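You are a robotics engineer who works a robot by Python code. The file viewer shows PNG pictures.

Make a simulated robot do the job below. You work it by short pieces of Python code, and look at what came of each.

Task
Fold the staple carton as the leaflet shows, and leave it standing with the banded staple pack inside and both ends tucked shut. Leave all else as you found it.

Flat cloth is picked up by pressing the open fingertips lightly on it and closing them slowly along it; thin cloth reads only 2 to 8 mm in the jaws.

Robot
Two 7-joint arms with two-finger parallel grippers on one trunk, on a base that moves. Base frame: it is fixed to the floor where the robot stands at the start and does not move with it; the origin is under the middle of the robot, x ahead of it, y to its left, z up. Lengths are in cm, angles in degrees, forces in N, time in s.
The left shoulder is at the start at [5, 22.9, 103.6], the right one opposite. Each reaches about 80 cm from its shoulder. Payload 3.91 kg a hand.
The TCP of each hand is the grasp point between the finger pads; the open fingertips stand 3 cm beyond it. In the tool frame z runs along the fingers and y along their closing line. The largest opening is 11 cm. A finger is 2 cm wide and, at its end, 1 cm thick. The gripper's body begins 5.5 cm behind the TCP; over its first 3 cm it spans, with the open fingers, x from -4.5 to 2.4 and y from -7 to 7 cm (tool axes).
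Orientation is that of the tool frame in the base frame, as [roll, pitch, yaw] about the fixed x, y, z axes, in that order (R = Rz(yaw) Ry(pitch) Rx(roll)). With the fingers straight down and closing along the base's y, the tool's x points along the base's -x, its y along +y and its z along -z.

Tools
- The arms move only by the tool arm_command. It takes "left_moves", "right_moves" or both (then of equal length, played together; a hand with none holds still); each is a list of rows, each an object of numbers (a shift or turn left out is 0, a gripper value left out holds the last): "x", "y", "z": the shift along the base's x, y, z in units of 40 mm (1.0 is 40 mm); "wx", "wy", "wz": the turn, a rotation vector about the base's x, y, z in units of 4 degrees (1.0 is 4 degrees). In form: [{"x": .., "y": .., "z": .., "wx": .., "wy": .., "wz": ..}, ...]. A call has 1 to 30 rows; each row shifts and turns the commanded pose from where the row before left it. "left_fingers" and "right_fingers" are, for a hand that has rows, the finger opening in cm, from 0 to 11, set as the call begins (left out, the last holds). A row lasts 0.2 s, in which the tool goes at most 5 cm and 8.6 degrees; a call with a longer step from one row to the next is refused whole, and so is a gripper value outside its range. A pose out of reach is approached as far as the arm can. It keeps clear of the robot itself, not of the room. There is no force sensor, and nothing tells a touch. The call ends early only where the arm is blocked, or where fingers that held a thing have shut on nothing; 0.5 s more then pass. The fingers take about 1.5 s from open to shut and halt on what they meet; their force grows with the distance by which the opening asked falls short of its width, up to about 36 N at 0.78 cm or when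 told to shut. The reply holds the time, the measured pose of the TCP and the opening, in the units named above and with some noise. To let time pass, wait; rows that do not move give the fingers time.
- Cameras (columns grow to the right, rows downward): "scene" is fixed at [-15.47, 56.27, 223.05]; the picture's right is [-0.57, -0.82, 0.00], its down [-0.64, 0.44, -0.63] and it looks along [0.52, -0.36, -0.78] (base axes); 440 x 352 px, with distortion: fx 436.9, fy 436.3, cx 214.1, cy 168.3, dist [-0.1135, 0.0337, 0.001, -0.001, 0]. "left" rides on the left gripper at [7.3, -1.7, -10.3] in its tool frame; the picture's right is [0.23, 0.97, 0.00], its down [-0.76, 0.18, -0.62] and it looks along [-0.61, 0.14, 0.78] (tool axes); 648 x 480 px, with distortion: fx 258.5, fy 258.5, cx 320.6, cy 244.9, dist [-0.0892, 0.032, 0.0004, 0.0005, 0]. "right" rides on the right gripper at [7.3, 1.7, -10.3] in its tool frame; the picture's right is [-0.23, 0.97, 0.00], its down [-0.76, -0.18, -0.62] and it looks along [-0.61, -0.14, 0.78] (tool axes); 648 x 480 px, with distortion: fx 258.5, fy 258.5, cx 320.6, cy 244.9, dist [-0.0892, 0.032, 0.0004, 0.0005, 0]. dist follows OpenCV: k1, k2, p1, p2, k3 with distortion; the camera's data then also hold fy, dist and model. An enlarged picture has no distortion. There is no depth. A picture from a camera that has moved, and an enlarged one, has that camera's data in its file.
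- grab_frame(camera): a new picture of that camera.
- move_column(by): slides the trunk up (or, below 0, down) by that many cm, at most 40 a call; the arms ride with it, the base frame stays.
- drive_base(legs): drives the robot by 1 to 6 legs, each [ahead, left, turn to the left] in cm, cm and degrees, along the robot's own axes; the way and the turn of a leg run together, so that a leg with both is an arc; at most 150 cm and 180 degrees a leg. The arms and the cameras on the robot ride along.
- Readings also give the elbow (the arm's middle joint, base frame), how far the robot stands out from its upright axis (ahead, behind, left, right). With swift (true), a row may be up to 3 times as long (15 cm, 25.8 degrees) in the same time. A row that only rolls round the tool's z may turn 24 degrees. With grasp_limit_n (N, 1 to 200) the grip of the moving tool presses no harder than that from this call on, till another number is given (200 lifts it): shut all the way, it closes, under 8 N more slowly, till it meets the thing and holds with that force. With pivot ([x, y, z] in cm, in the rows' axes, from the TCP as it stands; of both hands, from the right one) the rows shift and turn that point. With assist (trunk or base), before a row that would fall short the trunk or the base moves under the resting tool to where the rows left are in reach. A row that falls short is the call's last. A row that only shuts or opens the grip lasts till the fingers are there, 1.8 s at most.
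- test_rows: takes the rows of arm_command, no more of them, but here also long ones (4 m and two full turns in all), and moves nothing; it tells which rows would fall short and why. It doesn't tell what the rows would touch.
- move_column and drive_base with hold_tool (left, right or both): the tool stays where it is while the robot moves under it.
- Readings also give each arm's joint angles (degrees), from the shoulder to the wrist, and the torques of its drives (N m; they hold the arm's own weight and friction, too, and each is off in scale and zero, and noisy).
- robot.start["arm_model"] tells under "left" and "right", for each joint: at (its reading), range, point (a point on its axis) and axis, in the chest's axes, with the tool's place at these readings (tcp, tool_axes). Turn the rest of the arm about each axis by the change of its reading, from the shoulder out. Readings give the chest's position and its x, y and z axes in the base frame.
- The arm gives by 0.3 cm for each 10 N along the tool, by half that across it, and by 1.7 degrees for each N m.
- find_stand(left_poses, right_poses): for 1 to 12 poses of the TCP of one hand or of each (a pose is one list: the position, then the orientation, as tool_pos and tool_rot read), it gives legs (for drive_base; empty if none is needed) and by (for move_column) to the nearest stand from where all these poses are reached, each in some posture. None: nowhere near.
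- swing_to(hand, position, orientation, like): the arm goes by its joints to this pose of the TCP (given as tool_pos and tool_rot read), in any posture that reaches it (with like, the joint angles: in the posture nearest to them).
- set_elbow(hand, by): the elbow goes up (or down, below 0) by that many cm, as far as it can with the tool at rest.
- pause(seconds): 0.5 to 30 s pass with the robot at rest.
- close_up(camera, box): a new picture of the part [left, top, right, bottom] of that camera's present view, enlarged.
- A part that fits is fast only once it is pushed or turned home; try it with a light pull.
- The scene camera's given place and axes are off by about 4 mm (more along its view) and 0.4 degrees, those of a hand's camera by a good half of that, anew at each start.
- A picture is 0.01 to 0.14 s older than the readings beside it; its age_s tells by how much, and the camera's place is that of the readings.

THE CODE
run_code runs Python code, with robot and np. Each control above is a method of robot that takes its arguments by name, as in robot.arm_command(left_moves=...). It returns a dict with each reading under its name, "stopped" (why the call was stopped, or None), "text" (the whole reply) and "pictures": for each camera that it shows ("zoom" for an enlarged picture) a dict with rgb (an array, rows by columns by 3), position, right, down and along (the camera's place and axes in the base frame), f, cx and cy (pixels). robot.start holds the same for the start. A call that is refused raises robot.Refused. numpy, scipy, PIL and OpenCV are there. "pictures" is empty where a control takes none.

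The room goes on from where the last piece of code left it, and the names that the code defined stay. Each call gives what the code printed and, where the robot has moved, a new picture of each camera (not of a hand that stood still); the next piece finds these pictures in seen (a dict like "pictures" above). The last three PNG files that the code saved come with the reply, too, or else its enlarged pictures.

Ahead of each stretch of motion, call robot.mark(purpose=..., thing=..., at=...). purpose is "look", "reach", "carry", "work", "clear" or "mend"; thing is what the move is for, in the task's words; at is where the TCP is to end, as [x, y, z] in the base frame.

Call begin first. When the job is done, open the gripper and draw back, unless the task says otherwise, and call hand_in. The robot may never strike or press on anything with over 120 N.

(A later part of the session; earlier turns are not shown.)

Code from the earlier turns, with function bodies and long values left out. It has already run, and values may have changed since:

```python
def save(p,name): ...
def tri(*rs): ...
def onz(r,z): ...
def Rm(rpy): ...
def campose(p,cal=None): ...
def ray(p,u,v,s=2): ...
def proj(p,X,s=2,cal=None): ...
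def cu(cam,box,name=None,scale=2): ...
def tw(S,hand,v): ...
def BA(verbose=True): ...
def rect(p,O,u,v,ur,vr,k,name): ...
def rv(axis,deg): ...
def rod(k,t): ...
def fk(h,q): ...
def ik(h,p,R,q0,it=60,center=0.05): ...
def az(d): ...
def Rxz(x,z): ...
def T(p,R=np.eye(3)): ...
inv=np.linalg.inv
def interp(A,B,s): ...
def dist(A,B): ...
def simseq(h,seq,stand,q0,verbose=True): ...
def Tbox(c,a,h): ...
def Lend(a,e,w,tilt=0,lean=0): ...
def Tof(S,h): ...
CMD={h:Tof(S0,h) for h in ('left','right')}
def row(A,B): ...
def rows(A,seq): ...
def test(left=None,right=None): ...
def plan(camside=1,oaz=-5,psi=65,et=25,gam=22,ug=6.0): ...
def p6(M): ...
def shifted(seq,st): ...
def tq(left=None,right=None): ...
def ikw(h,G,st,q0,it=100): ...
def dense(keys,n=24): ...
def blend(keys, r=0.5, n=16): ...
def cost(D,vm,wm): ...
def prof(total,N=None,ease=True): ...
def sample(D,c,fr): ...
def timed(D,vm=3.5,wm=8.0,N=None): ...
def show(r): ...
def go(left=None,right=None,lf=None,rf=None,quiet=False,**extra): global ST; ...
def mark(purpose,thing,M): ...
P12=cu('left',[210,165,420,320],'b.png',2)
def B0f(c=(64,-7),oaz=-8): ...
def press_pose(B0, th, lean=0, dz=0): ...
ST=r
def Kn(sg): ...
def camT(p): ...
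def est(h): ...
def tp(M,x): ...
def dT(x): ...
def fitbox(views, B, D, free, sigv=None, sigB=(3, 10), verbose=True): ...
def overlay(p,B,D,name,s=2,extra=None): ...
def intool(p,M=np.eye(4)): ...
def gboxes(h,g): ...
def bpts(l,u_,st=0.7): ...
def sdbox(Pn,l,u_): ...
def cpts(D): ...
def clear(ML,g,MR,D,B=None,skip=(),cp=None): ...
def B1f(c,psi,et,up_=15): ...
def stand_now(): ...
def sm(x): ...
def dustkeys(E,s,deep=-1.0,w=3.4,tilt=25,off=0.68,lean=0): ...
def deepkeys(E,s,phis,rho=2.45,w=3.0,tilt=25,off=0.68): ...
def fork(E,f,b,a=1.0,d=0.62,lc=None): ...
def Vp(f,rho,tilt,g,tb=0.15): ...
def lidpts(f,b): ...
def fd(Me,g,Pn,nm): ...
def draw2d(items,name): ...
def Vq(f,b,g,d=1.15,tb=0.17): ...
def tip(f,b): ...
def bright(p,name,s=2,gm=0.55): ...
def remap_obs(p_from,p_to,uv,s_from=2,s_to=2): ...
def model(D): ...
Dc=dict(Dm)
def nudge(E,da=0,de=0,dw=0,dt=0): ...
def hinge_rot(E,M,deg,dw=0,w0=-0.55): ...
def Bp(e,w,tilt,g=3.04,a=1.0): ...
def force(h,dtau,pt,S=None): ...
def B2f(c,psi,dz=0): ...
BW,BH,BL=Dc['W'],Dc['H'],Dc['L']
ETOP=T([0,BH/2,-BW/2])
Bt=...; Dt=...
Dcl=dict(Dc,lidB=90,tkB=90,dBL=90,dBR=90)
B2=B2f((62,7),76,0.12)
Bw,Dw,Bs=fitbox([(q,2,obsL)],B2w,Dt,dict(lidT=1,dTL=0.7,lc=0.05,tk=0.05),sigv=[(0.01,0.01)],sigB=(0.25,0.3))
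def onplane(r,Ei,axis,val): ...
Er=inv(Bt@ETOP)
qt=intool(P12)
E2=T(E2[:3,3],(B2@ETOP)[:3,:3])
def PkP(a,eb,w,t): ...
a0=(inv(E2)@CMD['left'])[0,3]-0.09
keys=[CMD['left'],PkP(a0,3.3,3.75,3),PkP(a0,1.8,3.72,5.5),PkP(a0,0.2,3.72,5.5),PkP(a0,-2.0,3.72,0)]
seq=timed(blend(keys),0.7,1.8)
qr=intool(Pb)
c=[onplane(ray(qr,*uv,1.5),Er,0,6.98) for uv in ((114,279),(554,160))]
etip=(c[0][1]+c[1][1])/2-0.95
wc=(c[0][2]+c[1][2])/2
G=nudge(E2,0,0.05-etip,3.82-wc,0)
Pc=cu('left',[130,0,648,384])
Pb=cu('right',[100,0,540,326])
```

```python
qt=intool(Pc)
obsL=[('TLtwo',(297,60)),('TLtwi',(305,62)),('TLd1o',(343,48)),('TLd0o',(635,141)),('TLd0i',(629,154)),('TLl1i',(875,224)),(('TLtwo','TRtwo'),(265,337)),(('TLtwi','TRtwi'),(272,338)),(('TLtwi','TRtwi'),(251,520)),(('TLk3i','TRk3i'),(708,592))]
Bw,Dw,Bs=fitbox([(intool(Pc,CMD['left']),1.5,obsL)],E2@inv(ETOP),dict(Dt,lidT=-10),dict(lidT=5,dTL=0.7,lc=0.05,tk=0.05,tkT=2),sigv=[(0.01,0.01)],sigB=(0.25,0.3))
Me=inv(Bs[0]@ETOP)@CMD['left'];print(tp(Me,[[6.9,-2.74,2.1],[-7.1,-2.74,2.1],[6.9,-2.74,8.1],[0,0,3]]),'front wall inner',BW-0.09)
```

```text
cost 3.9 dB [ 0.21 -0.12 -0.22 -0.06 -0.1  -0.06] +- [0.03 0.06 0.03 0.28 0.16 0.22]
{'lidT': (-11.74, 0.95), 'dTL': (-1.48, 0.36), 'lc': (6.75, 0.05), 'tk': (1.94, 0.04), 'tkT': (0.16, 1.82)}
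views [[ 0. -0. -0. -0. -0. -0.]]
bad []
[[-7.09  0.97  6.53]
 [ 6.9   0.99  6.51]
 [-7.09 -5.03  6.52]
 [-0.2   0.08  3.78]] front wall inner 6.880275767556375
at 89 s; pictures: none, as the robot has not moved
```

```python
E2=T((Bs[0]@ETOP)[:3,3],E2[:3,:3])
Gl=nudge(E2,0.1,-0.22,-0.05,0);Gr=T([0,0,-0.25])@CMD['right']
go(left=[Gl],right=[Gr]);print(ST['right_joint torques'])
mark('clear','banded staple pack',Gl)
go(left=[Gl],lf=5.8);print(ST['right_joint torques'])
Pa=cu('scene',[160,160,260,240],'a.png',2);Pc=cu('left',[130,0,648,384]);bright(Pc,'b.png',1.5,0.6)
```

```text
l pos [62.09  7.12 89.39] err [-0.06  0.27  0.2 ] 0.3deg grip 5.44 q [ 93  18 -86  78  92 -96 -52]
r pos [61.07  1.48 82.53] err [ 0.47 -0.07 -0.01] 0.4deg grip 7.17 q [ 53  40 -73 103 -88  15 -31]
[11.2, 0.22, 7.6, 3.79, 0.21, -0.96, -0.24]
l pos [62.08  7.11 89.3 ] err [-0.07  0.26  0.11] 0.1deg grip 5.77 q [ 93  18 -86  78  92 -96 -52]
r pos [61.15  1.51 82.63] err [ 0.55 -0.04  0.09] 0.4deg grip 7.18 q [ 53  40 -73 103 -88  15 -31]
[11.06, -0.14, 6.93, 4.15, 0.32, -0.82, -0.27]
at 90 s; pictures: scene, left, a.png, b.png
```

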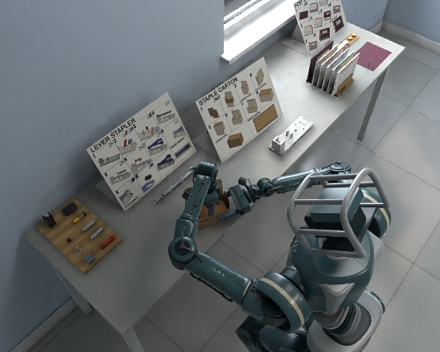

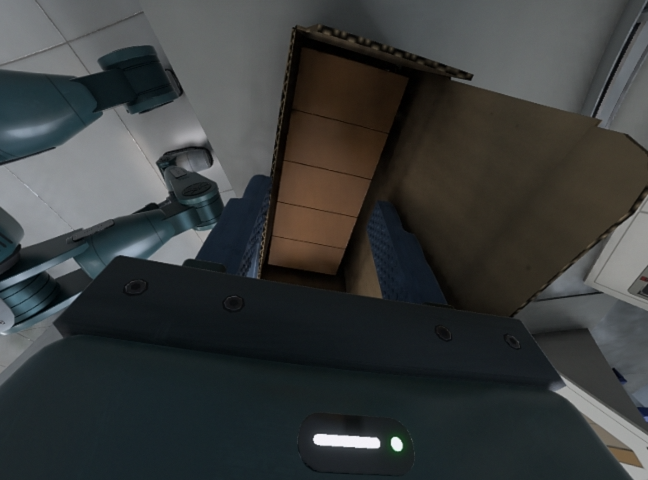

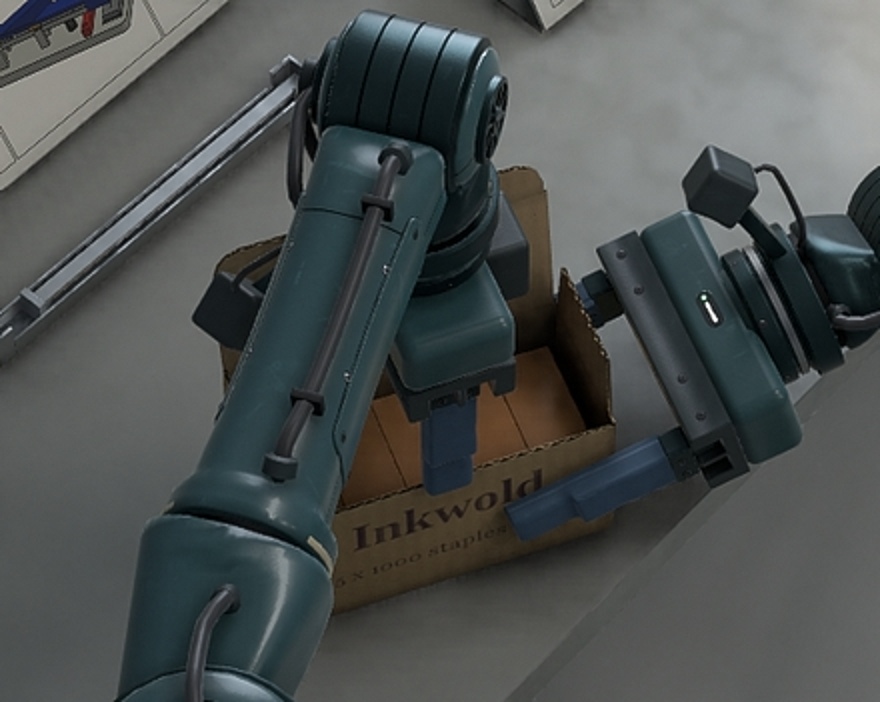

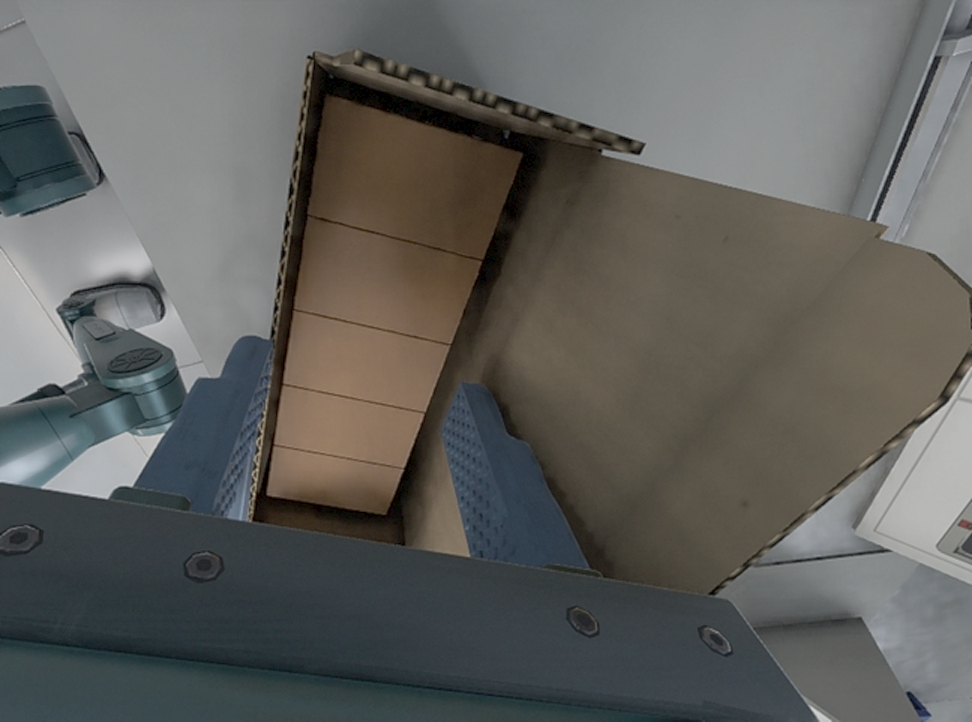

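```python
obsL=[('TLtwo',(307,58)),('TLtwi',(315,60)),('TLd1o',(355,49)),('TLd0o',(646,144)),('TLd0i',(640,155)),('TLl1i',(887,227)),(('TLtwi','TRtwi'),(279,338)),(('TLtwi','TRtwi'),(254,520))]
q=intool(Pc,CMD['left'])
Bw,Dw,Bs=fitbox([(q,1.5,obsL)],E2@inv(ETOP),dict(Dt,lidT=-10),dict(lidT=5,dTL=0.7),sigv=[(0.01,0.01)],sigB=(0.25,0.4))
Ei=inv(Bs[0]@ETOP)
for e_ in (-1.5,-1.75,-2.0):
    c=np.array([onplane(ray(q,*uv,1.5),Ei,1,e_) for uv in ((326,95),(522,153),(267,495),(387,515))]);print(np.round(c,2).tolist(),c[0,2]-c[1,2],c[2,0]-c[0,0])
B2w=T([0.05,0,-0.17])@B2@T([0,0,-0.15]);print('fit',Bs[0][:3,3],'nominal',B2w[:3,3],inv(B2w)@Bs[0])
E2=B2w@ETOP
Dtop=dict(Dcl,lidT=-1.5)
kR=dustkeys(E2,1,deep=-1.1);kL=dustkeys(E2,-1,deep=-1.1)
s0=timed(blend([CMD['left'],E2@Lend(1.0,3.5,4.0,18),E2@Lend(5,5.2,3.6,25),E2@Lend(9.5,5.2,3.4,25),kR[0]],[0.5,0.5,(0.4,0.6)]),1.6,5)
s1=timed(blend(kR),0.9,5)
cp=cpts(Dtop)
for i,M in enumerate(s0+s1): print(clear(M,max(1.6,5.8-1.2*i),CMD['right'],Dtop,B=B2w,cp=cp,skip=['dTR'] if i>=len(s0) else [])[:2])
print(tq(left=s0+s1))
```

```text
cost 3.5 dB [ 0.02 -0.23 -0.22 -0.01 -0.33 -0.3 ] +- [0.04 0.07 0.04 0.34 0.18 0.27]
{'lidT': (-11.35, 0.71), 'dTL': (-1.22, 0.35)}
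views [[ 0. -0. -0. -0. -0. -0.]]
bad []
[[-7.09, -1.5, 6.62], [-7.13, -1.5, 1.28], [6.9, -1.5, 6.56], [6.86, -1.5, 1.14]] 5.333958446300118 13.994141035171346
[[-7.09, -1.75, 6.63], [-7.12, -1.75, 1.21], [7.14, -1.75, 6.58], [7.1, -1.75, 1.06]] 5.4244923931562585 14.231665349155147
[[-7.09, -2.0, 6.65], [-7.12, -2.0, 1.13], [7.38, -2.0, 6.59], [7.34, -2.0, 0.98]] 5.515026340012399 14.469189663138948
fit [62.58  6.62 82.07] nominal [62.2   6.96 82.05] [[ 1.    0.01 -0.01  0.24]
 [-0.01  1.    0.    0.02]
 [ 0.01 -0.    1.   -0.45]
 [ 0.    0.    0.    1.  ]]
((-0.69, 'Bf', 'lidT'), (3.9, 'At', 'At'))
((0.24, 'Bf', 'lidT'), (4.5, 'At', 'At'))
((1.17, 'Bt', 'lidT'), (5.2, 'At', 'At'))
((1.89, 'Bt', 'lidT'), (6.0, 'At', 'At'))
((2.18, 'Bt', 'lidT'), (6.5, 'motor', 'cam'))
((2.09, 'Bt', 'lidT'), (6.0, 'motor', 'cam'))
((1.34, 'At', 'dTR'), (5.2, 'Bf', 'cam'))
((1.16, 'At', 'dTR'), (3.7, 'Bf', 'cam'))
((0.96, 'At', 'dTR'), (2.2, 'Bf', 'cam'))
((0.72, 'At', 'dTR'), (1.5, 'Bf', 'cam'))
((0.68, 'At', 'dTR'), (1.6, 'Bf', 'cam'))
((1.83, 'Bt', 'lidT'), (1.9, 'At', 'body'))
((1.78, 'Bt', 'lidT'), (2.1, 'At', 'body'))
((1.77, 'Bt', 'lidT'), (2.5, 'At', 'body'))
((1.63, 'At', 'wall'), (2.8, 'motor', 'cam'))
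((1.35, 'At', 'wall'), (2.8, 'motor', 'cam'))
((1.5, 'At', 'wall'), (3.0, 'motor', 'cam'))
((1.72, 'Bt', 'lidT'), (3.3, 'At', 'Af'))
((1.24, 'Af', 'wall'), (2.8, 'At', 'Af'))
((0.87, 'Af', 'wall'), (2.6, 'At', 'Af'))
every row is in reach
at 90 s; pictures: scene
```

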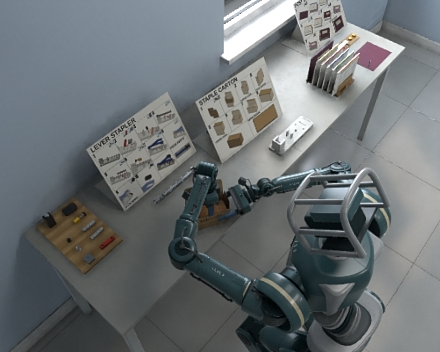

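```python
B2w=B2w@T([0.15,0,-0.2]);E2=B2w@ETOP
kR=dustkeys(E2,1,deep=-1.15);kL=dustkeys(E2,-1,deep=-1.15)
s0=timed(blend([CMD['left'],E2@Lend(1.0,3.5,4.2,18),E2@Lend(5,5.2,3.8,25),E2@Lend(9.45,5.2,3.6,25),kR[0]],[0.5,0.5,(0.4,0.6)]),1.6,5)
s1=timed(blend(kR),0.9,5)
s2=timed(blend([kR[-1],E2@Lend(3.8,3.6,3.4,25),E2@Lend(-1,5.2,3.4,25)]),1.8,5)
mark('work','top dust flap of the staple carton',kR[-1])
go(left=s0+s1+[s1[-1]]*2+s2,lf=1.6);print(ST['right_joint torques'])
Pa=cu('scene',[160,160,260,240],'a.png',2);Pc=cu('left',[130,0,550,311]);overlay(intool(Pc,CMD['left']),B2w,dict(Dtop,dTR=53),'b.png');Pb=cu('right',[100,0,540,326]);overlay(intool(Pb),Bt,dict(Dtop,dTR=53),'c.png',1.5)
```

```text
l pos [61.55  8.09 94.13] err [0.1  0.06 0.15] 0.3deg grip 1.47 q [ 96  31 -83 102  79 -82 -42]
r pos [60.96  1.59 82.46] err [ 0.36  0.04 -0.08] 0.3deg grip 7.17 q [ 53  40 -73 103 -88  15 -31]
[11.09, 1.01, 7.77, 2.89, 0.38, -0.98, -0.12]
at 96 s; pictures: scene, left, a.png, b.png, c.png
```

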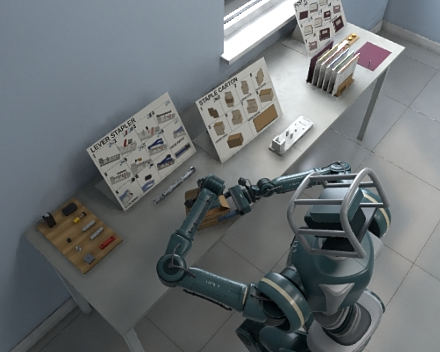

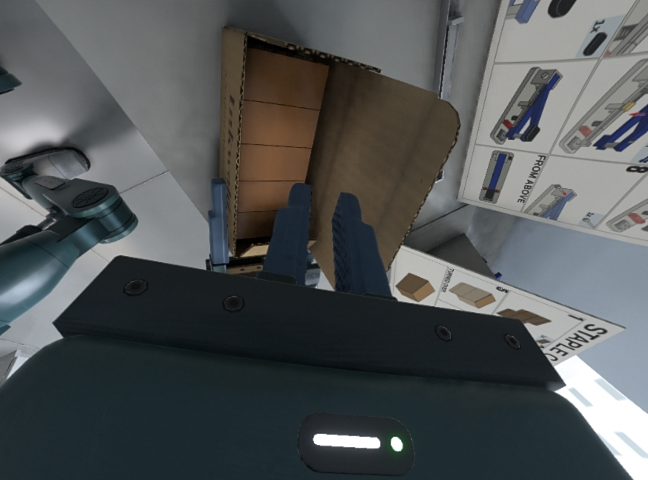

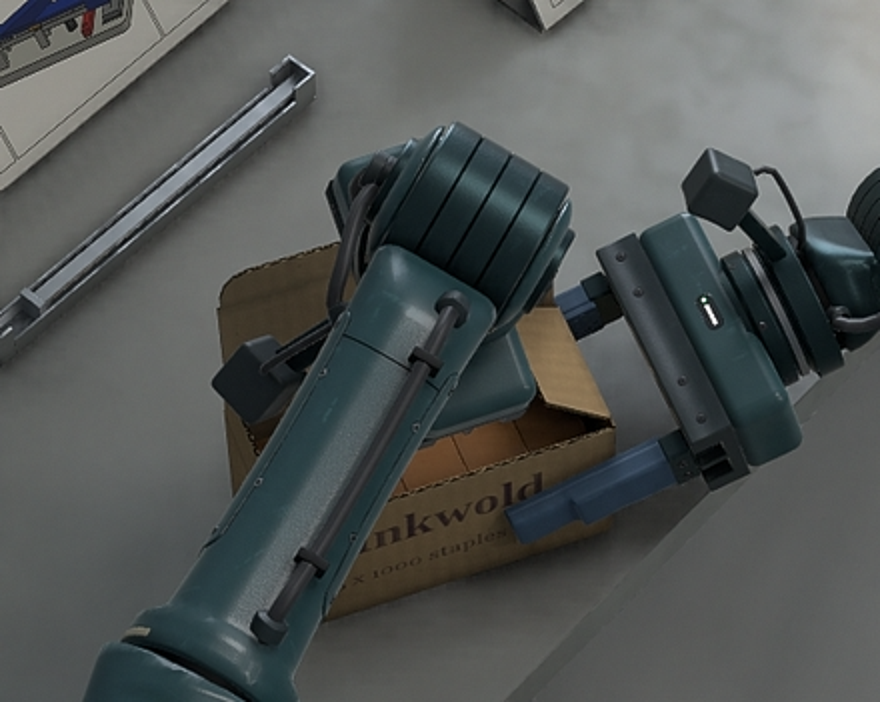

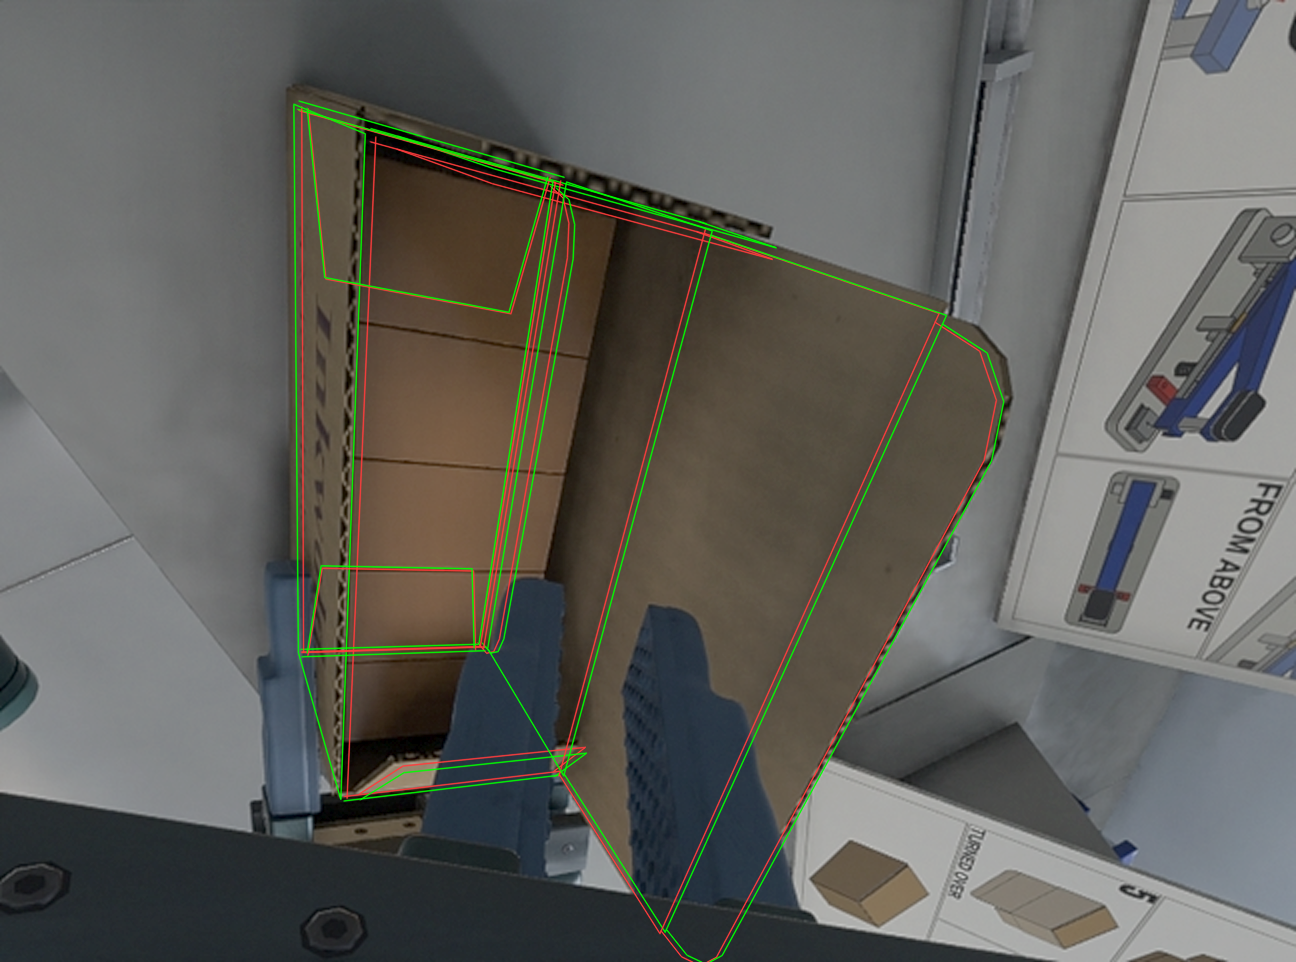

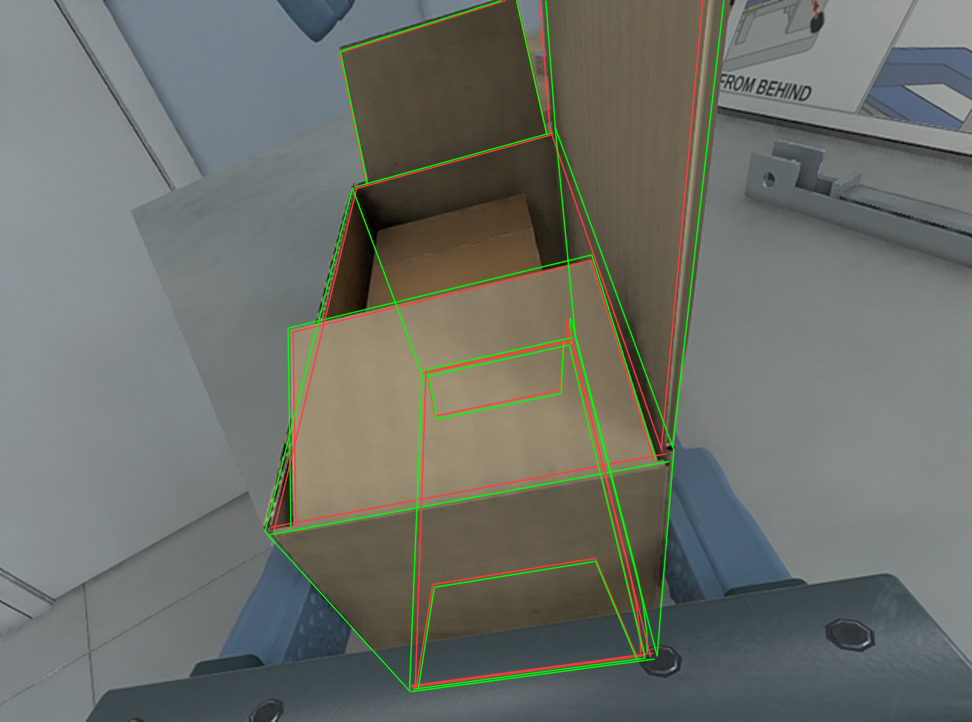

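```python
obsL=[('TLtwo',(356,110)),('TRtwo',(336,792)),('BLhwo',(286,88)),('TLd1o',(482,141)),('TLd0o',(773,227)),('TLl1i',(945,303)),(('TLk3i','TRk3i'),(783,830)),(('TLk3i','TRk3i'),(996,440))]
Bw,Dw,Bs=fitbox([(intool(Pc,CMD['left']),2,obsL)],B2w,Dtop,dict(lidT=1,dTL=0.7),sigv=[(0.01,0.01)],sigB=(0.25,0.3))
B2w=T((0.7*Bs[0]+0.3*B2w)[:3,3],B2w[:3,:3]);E2=B2w@ETOP
def fork(E,f,b,a=1.0,d=0.6,lc=6.75):
    fl=np.radians(f);ft=np.radians(f+b)
    return E@Lend(a,lc*np.cos(fl)+d*np.cos(ft),lc*np.sin(fl)+d*np.sin(ft),f+b)
kL=dustkeys(E2,-1,deep=-1.2)
s0=timed(blend([CMD['left'],E2@Lend(-9.5,5.2,3.4,25),kL[0]],[(0.2,0.6)]),1.8,5)
s1=timed(blend(kL),0.9,5)
F0=fork(E2,-1.3,0)
s2=timed(blend([kL[-1],E2@Lend(-3.6,3.6,3.4,24),E2@Lend(0,10.2,2.5,8),F0@T([0,0,-2.6])]),2.0,6)
D_=dict(Dtop,dTR=54);cp=cpts(D_)
print(min(clear(M,1.5,CMD['right'],D_,B=B2w,cp=cp)[0] for M in s0),min(clear(M,1.5,CMD['right'],D_,B=B2w,cp=cp,skip=['dTL'])[0] for M in s1+s2),len(s0+s1+s2),tq(left=s0+s1+s2))
mark('work','top dust flap of the staple carton',kL[-1])
go(left=s0+s1,quiet=True)
mark('reach','top tuck of the staple carton',F0)
go(left=s2)
Pc=cu('left',[130,0,550,311]);bright(Pc,'a.png',2,0.7);overlay(intool(Pc,CMD['left']),B2w,dict(Dtop,dTR=54,dTL=54),'b.png');Pb=cu('right',[100,0,540,326]);overlay(intool(Pb),Bt,dict(Dtop,dTR=54,dTL=54),'c.png',1.5)
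```

```text
cost 7.5 dB [-0.25 -0.03  0.17  0.19 -0.03 -0.27] +- [0.02 0.06 0.03 0.22 0.18 0.17]
{'lidT': (-2.98, 0.5), 'dTL': (-0.83, 0.44)}
views [[-0. -0.  0.  0. -0. -0.]]
bad [(0, 'TLl1i', array([-0.2, -4.3]))]
(0.68, 'At', 'dTL') (0.83, 'Af', 'wall') 25 every row is in reach
l pos [65.73  5.22 99.12] err [0.02 0.14 0.13] 0.2deg grip 1.5 q [ 103    6  -83   55   96 -106  -62]
r pos [60.93  1.6  82.46] err [ 0.33  0.05 -0.08] 0.3deg grip 7.17 q [ 53  40 -73 103 -88  15 -31]
at 102 s; pictures: scene, left, a.png, b.png, c.png
```

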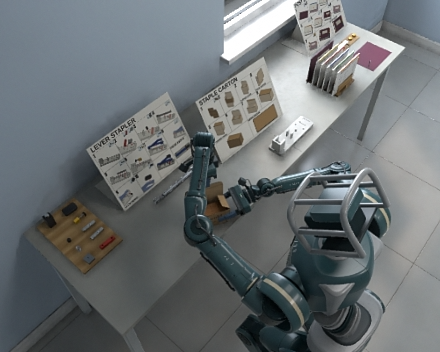

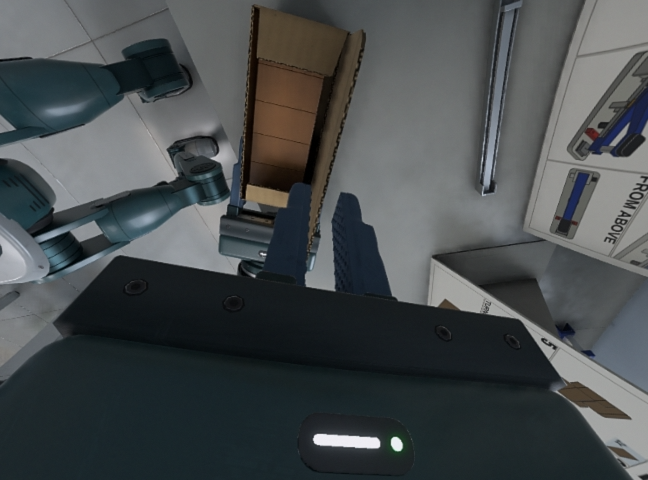

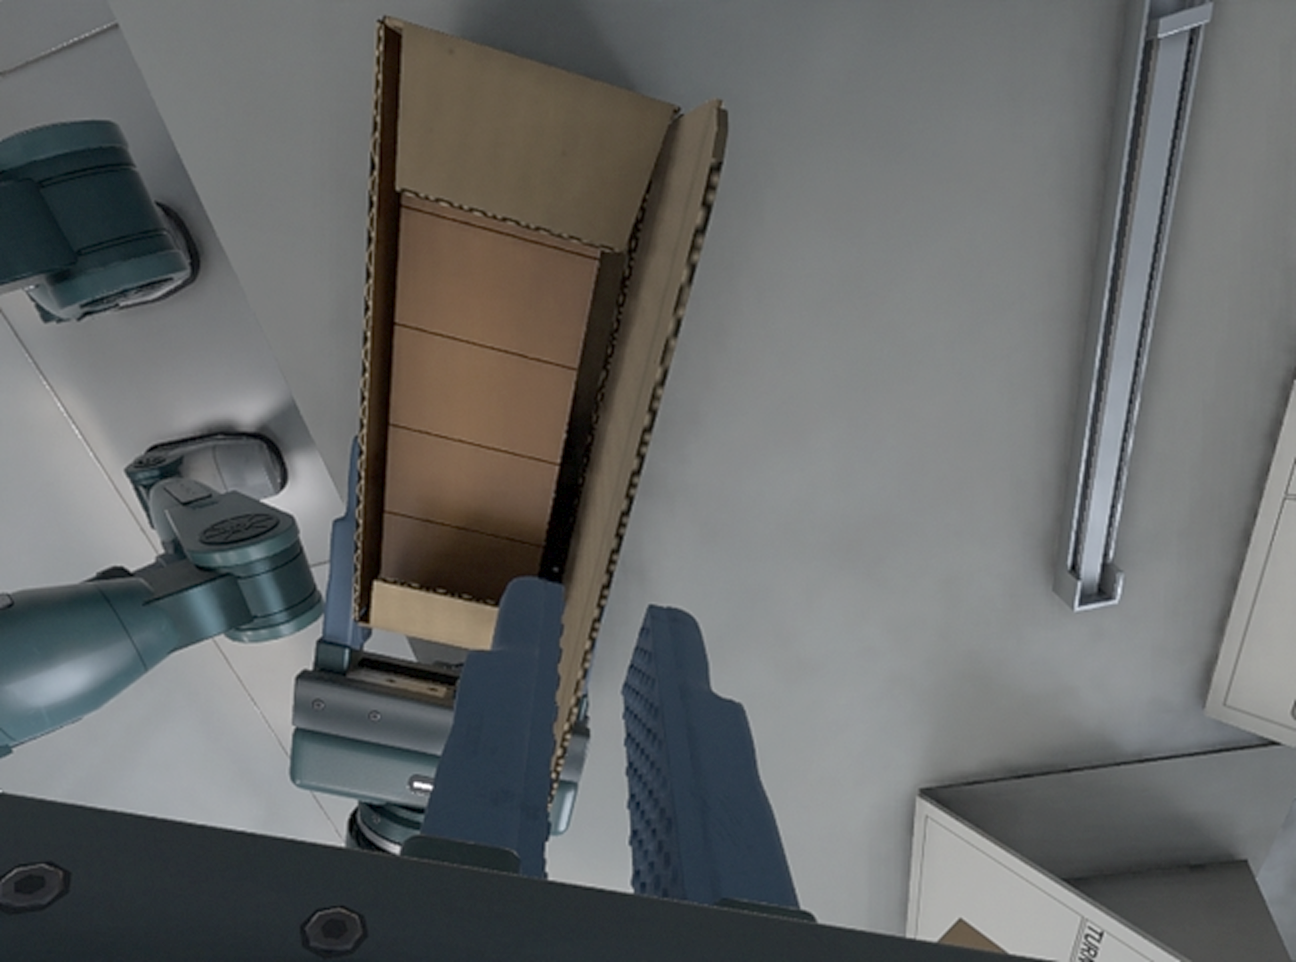

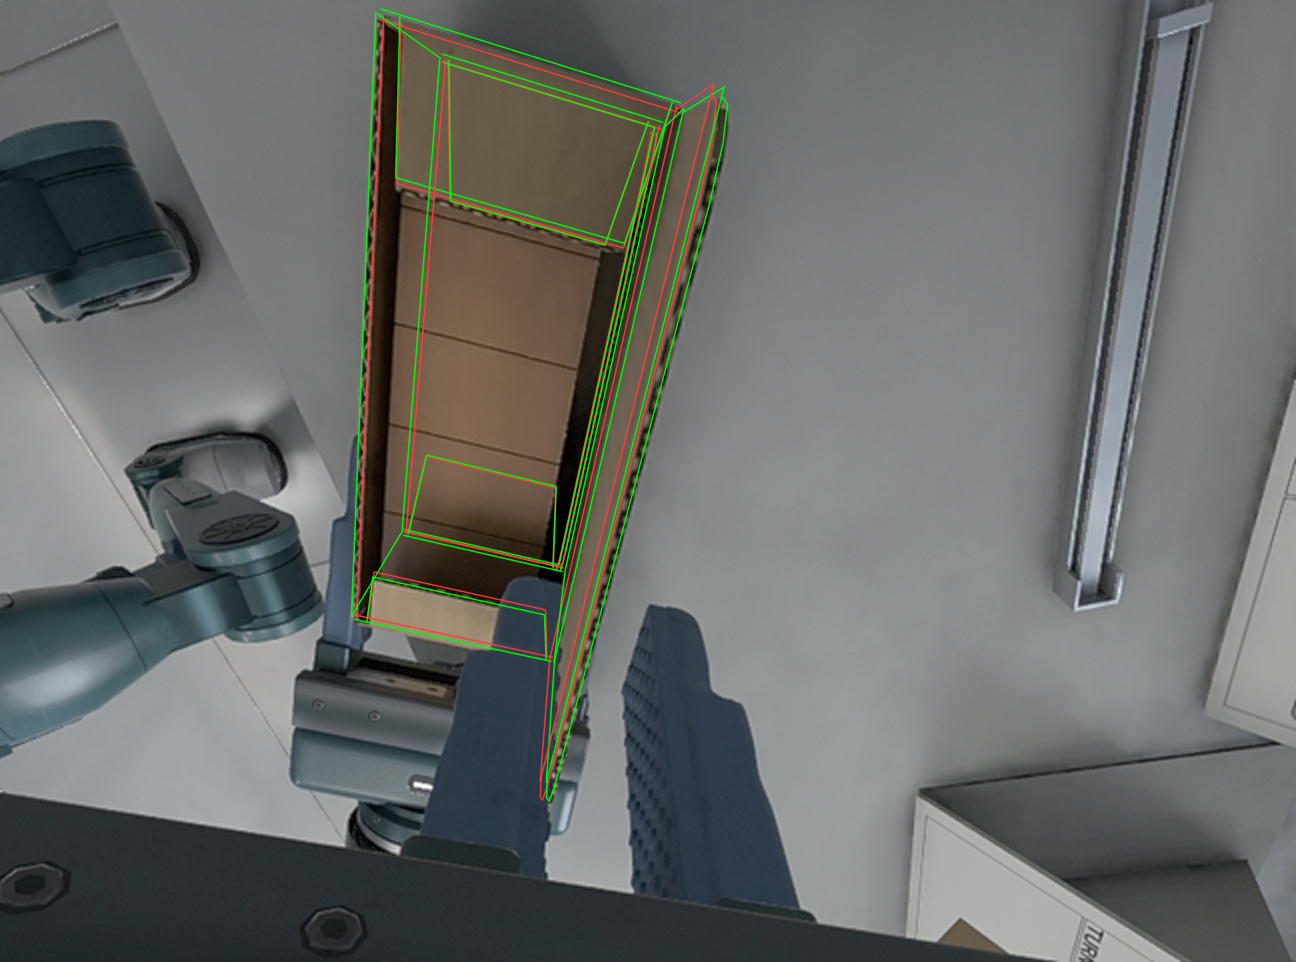

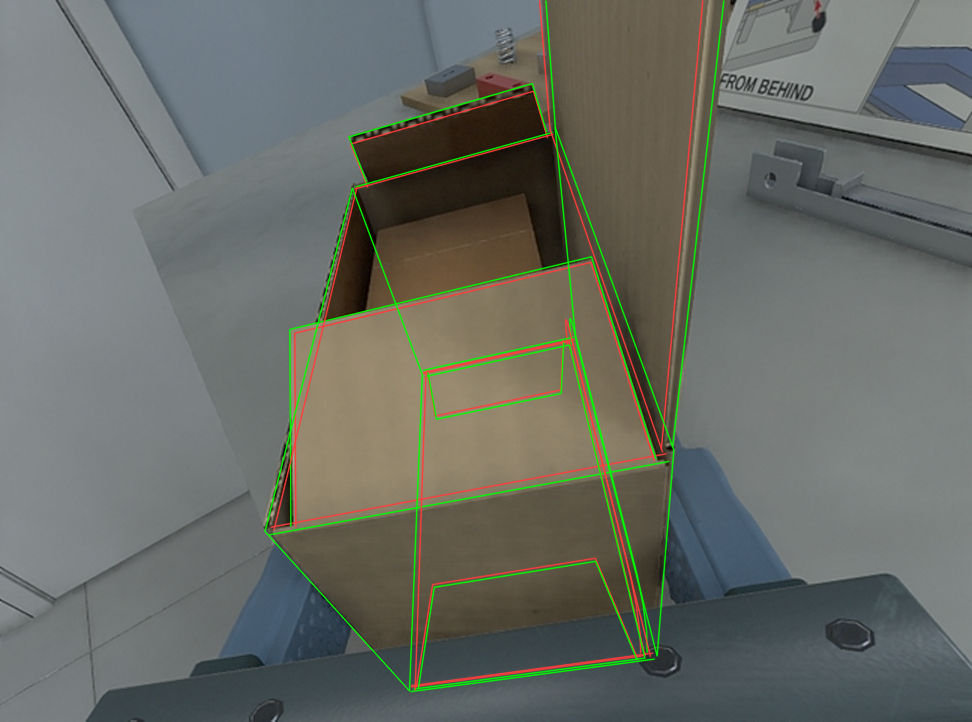

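```python
B2w=B2w@T([0.08,0,-0.04]);E2=B2w@ETOP
F0=fork(E2,-1.5,0)
mark('reach','top tuck of the staple carton',F0)
go(left=timed(dense([CMD['left'],F0]),1.0),quiet=True)
go(left=[F0],lf=0,grasp_limit_n=14)
s1=timed([fork(E2,-1.5-36.5*s,105*s,lc=6.75+0.08*s) for s in np.linspace(0,1,40)],1.5,6)
s2=timed([fork(E2,-38+30*s,105-58*s,lc=6.83-0.04*s) for s in np.linspace(0,1,20)],1.5,7)
print(tq(left=s1+s2))
mark('work','top tuck of the staple carton',s2[-1])
go(left=s1+[s1[-1]]*2+s2)
Pc=cu('left',[130,0,550,311]);overlay(intool(Pc,CMD['left']),B2w,dict(Dtop,dTR=54,dTL=54,lidT=-8,tkT=47),'b.png',1.5)
```

```text
l pos [65.66  5.24 96.42] err [-0.04  0.24  0.03] 0.4deg grip 0.07 q [ 101    7  -85   58   97 -102  -61]
r pos [60.93  1.6  82.46] err [ 0.33  0.05 -0.08] 0.3deg grip 7.17 q [ 53  40 -73 103 -88  15 -32]
every row is in reach
l pos [64.22  5.55 95.66] err [0.06 0.17 0.1 ] 0.2deg grip 0.07 q [ 98  30 -87 104  67 -72 -34]
r pos [60.93  1.57 82.46] err [ 0.33  0.02 -0.08] 0.3deg grip 7.17 q [ 53  40 -73 103 -88  15 -31]
at 108 s; pictures: scene, left, b.png
```

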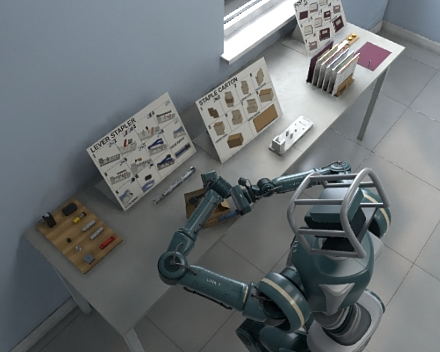

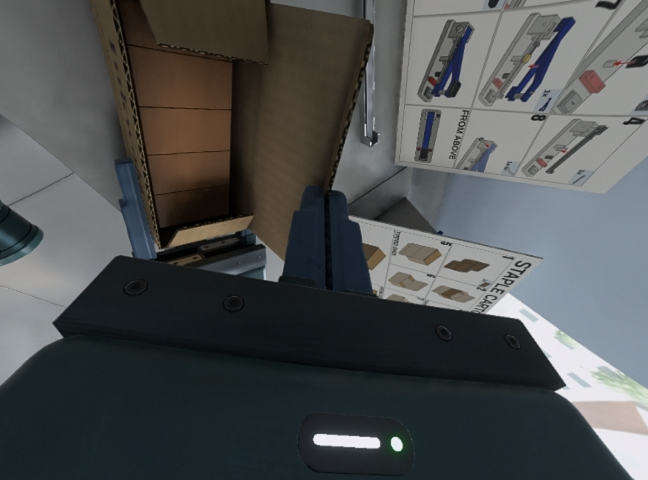

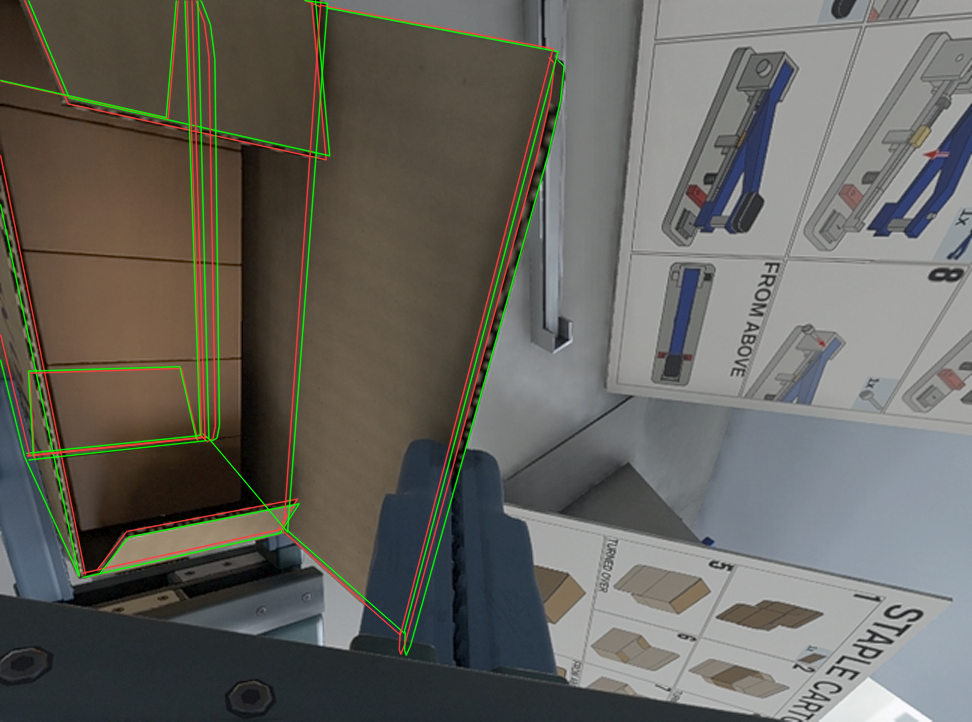

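```python
def Vp(f,rho,tilt,g,tb=0.09):
    fl,t=np.radians(f),np.radians(tilt)
    return (rho*np.cos(fl)+tb*np.sin(fl)-g/2*np.sin(t), rho*np.sin(fl)-tb*np.cos(fl)+g/2*np.cos(t), tilt)
keys=[CMD['left'],E2@Lend(1,5.3,1.5,20),E2@Lend(1,*Vp(12,4.4,10,5.2))]
sw=timed(blend(keys),1.0,6)+[E2@Lend(1,*Vp(f,4.4,t_,5.2)) for f,t_ in ((15,9),(18,8),(20,7.5),(22,7))]
mark('work','top lid of the staple carton',sw[-1])
go(left=sw,lf=5.2);print(ST['left_joint torques'],ST['right_joint torques'])
Pc=cu('left',[130,0,550,311]);overlay(intool(Pc,CMD['left']),B2w,dict(Dtop,dTR=54,dTL=54,lidT=16,tkT=48),'b.png',1.5);Pb=cu('right',[100,0,540,326]);overlay(intool(Pb),Bt,dict(Dtop,dTR=54,dTL=54,lidT=16,tkT=48),'c.png',1.5)
```

```text
l pos [61.09  6.32 92.97] err [0.03 0.16 0.15] 0.2deg grip 5.29 q [ 99  21 -87  86  93 -91 -47]
r pos [60.89  1.56 82.49] err [ 0.29  0.01 -0.05] 0.7deg grip 7.17 q [ 53  40 -73 103 -88  15 -32]
[12.11, 0.89, 5.12, -0.29, 0.63, -0.9, 0.19] [11.51, 2.08, 8.47, 1.72, 0.35, -1.16, 0.21]
at 111 s; pictures: scene, left, b.png, c.png
```

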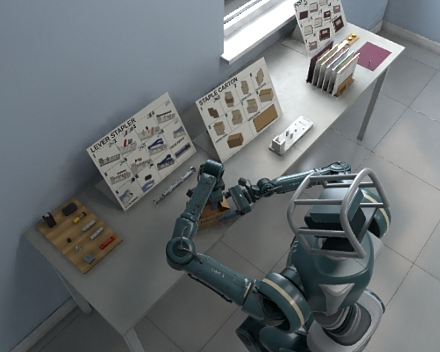

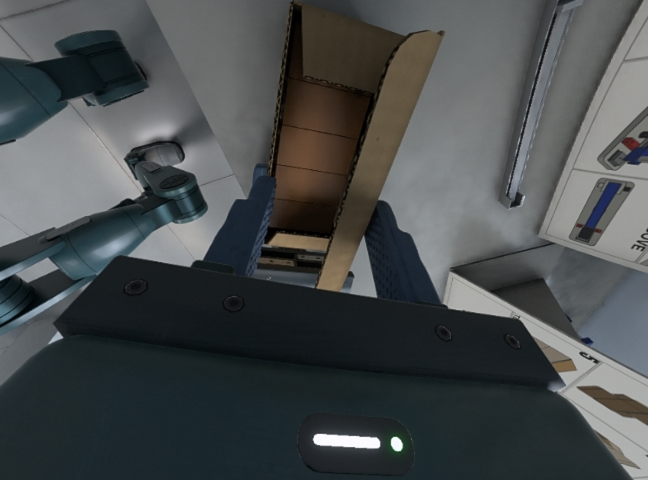

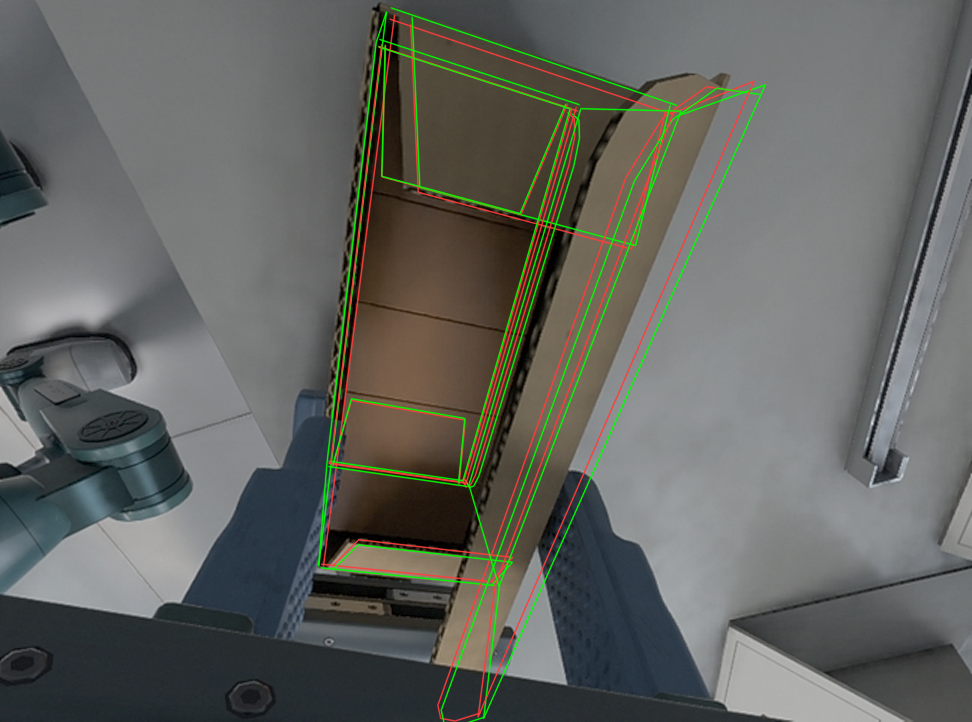

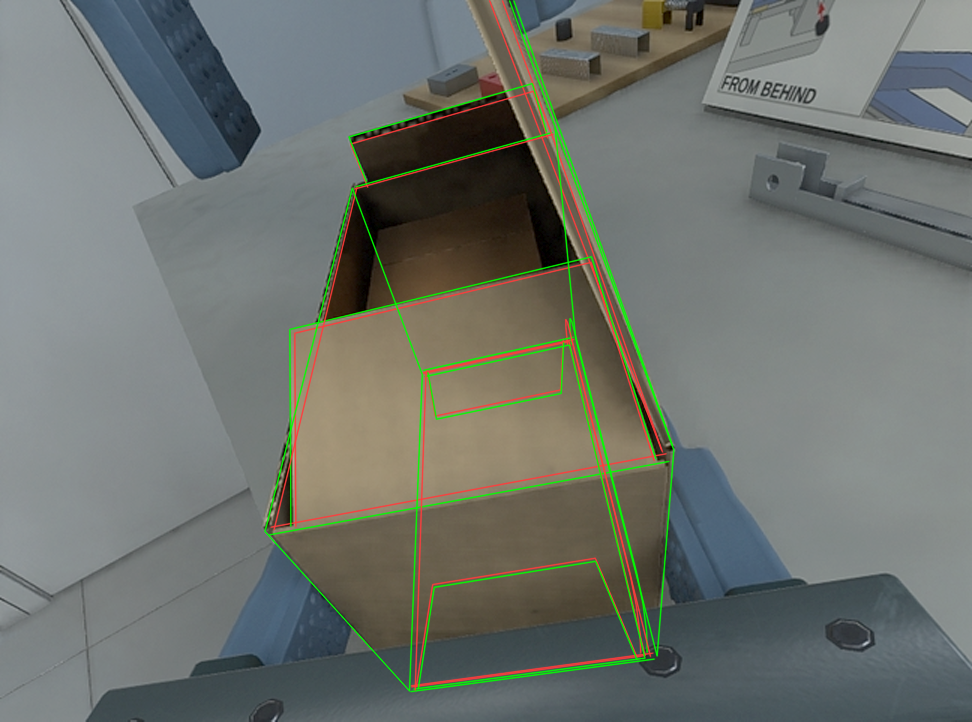

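```python
def gboxes(h,g):
    sg=-1 if h=='left' else 1
    b={'body':([-2.5,-6,-10],[2.5,6,-5.5]),'motor':([-4.6,-1.7,-10.5],[-2.4,1.7,-5.8]),'flange':([-4,-4,-15],[4,4,-10]),'wrist':([-5.5,-5.5,-24],[5.5,5.5,-15]),'cam':([6.2,1.9*sg-2,-13.6],[10.3,1.9*sg+2,-9.3]),'brk':([2,1.9*sg-1,-13],[7,1.9*sg+1,-10.5])}
    for nm,s in (('A',-1),('B',1)):
        for k,th,z0,z1 in (('t',1.0,0.35,3),('f',1.5,-5.5,0.35)):
            y=sorted([s*g/2,s*(g/2+th)]);b[nm+k]=([-1,y[0],z0],[1,y[1],z1])
    return {k:(np.array(l,float),np.array(u_,float)) for k,(l,u_) in b.items()}
def lidpts(f,b):
    fl,ft=np.radians(f),np.radians(f+b);lc,tk=Dc['lc'],Dc['tk']
    d1=np.array([0,np.cos(fl),np.sin(fl)]);n1=np.array([0,np.sin(fl),-np.cos(fl)]);d2=np.array([0,np.cos(ft),np.sin(ft)]);n2=np.array([0,np.sin(ft),-np.cos(ft)])
    s=np.linspace(0,1,120)[:,None];s2=np.linspace(0,1,30)[:,None]
    return np.vstack([s*lc*d1+k*n1 for k in (-0.09,0.09)]),np.vstack([lc*d1+s2*tk*d2+k*n2 for k in (-0.09,0.09)])
g=3.35
def Ap(a,e,w,t,g=g):
    tr=np.radians(t);return Lend(a,e+g/2*np.sin(tr),w-g/2*np.cos(tr),t)
def simlid(seq,g,b=48,f0=-10):
    items=[]
    for M in seq:
        f=f0
        while f<95 and (min(fd(M,g,Pn,'B') for Pn in lidpts(f,b))<0 or tp(inv(M),[M[0,3],6.75*np.cos(np.radians(f)),6.75*np.sin(np.radians(f))])[1]>g/2): f+=0.5
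        items.append((M,g,f,b))
    print([(f,round(float(min(fd(M,g,Pn,'A') for Pn in lidpts(f,b))),2)) for M,g,f,b in items]);return items
Me=inv(E2)@CMD['left']
kA=[Me,Ap(0.3,3.7,3.6,14),Ap(-4.6,2.9,2.8,32),Ap(-4.7,0.75,1.35,34)]
sA=timed(blend(kA,[0.5,(0.3,0.5)]),1.0,5)
kB=[kA[-1],Ap(-4.7,0.75,4.4,34),Lend(-4.7,*Vp(45,3.15,28,g))]
sB=timed(blend(kB),0.55,3)
it=simlid(sA+sB,g);draw2d(it[1::2][:8]+it[-2:],'a.png')
# right hand
R0=CMD['right']
def Rs(de,dw,da=0): return T(E2[:3,:3]@np.array([da,de,dw]))@R0
rA=timed(blend([R0,Rs(7.4,0),Rs(7.4,-2.9),Rs(5.0,-2.9)],[(0.08,0.3),(0.4,0.5)]),1.3,5)
D_=dict(Dtop,dTR=54,dTL=54,lidT=11,tkT=48);cp=cpts(D_);BR=R0@Bt
def clearR(MR,g,B,cp,skip=()):
    return min((round(float(sdbox(tp(inv(MR)@B,Pn),*bx).min()),2),n,k) for k,Pn in cp.items() if k not in skip for n,bx in gboxes('right',g).items())
print([clearR(M,8.3,BR,cp) for M in rA]);print(len(sA),len(rA),len(sB))
print(clearR(rA[-1],8.3,BR,cpts(dict(Dtop,dTR=86,dTL=86,lidT=47,tkT=48))),clearR(rA[-1],8.3,BR,cpts(dict(Dtop,dTR=86,dTL=86,lidT=47,tkT=48)),['dTR']))
print(clear(E2@sA[2],g,rA[5],D_,B=B2w)[1],clear(E2@sB[-1],g,rA[-1],dict(Dtop,dTR=86,dTL=83,lidT=45,tkT=48),B=B2w,skip=['lidT','tkT']))
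print(tq(left=[E2@M for M in sA+sB]),tq(right=rA))
```

```text
[(26.5, 0.78), (14.0, 1.63), (10.5, 1.84), (9.5, 1.99), (10.0, 2.04), (10.5, 2.13), (11.0, 2.04), (11.5, 1.65), (11.5, 1.27), (12.0, 1.07), (13.5, 1.28), (17.5, 1.66), (21.0, 2.02), (24.5, 1.93), (27.5, 1.89), (31.0, 1.78), (37.0, 1.31), (42.5, 0.68), (45.0, 0.41)]
[(0.53, 'Bt', 'wall'), (0.53, 'Bt', 'wall'), (0.53, 'Bt', 'lidT'), (0.53, 'Bt', 'lidT'), (0.58, 'Bt', 'lidT'), (0.8, 'Bt', 'lidT'), (1.3, 'At', 'dTR'), (0.75, 'At', 'dTR'), (0.16, 'At', 'dTR'), (-0.38, 'At', 'dTR'), (-0.51, 'Af', 'dTR')]
10 11 9
(-0.04, 'At', 'dTR') (0.88, 'Af', 'wall')
(2.3, 'Bt', 'Bt') ((-0.07, 'At', 'dTL'), (6.1, 'At', 'At'), 'box z -0.1 rhand z 6.6')
every row is in reach every row is in reach
at 111 s; pictures: scene, a.png
```

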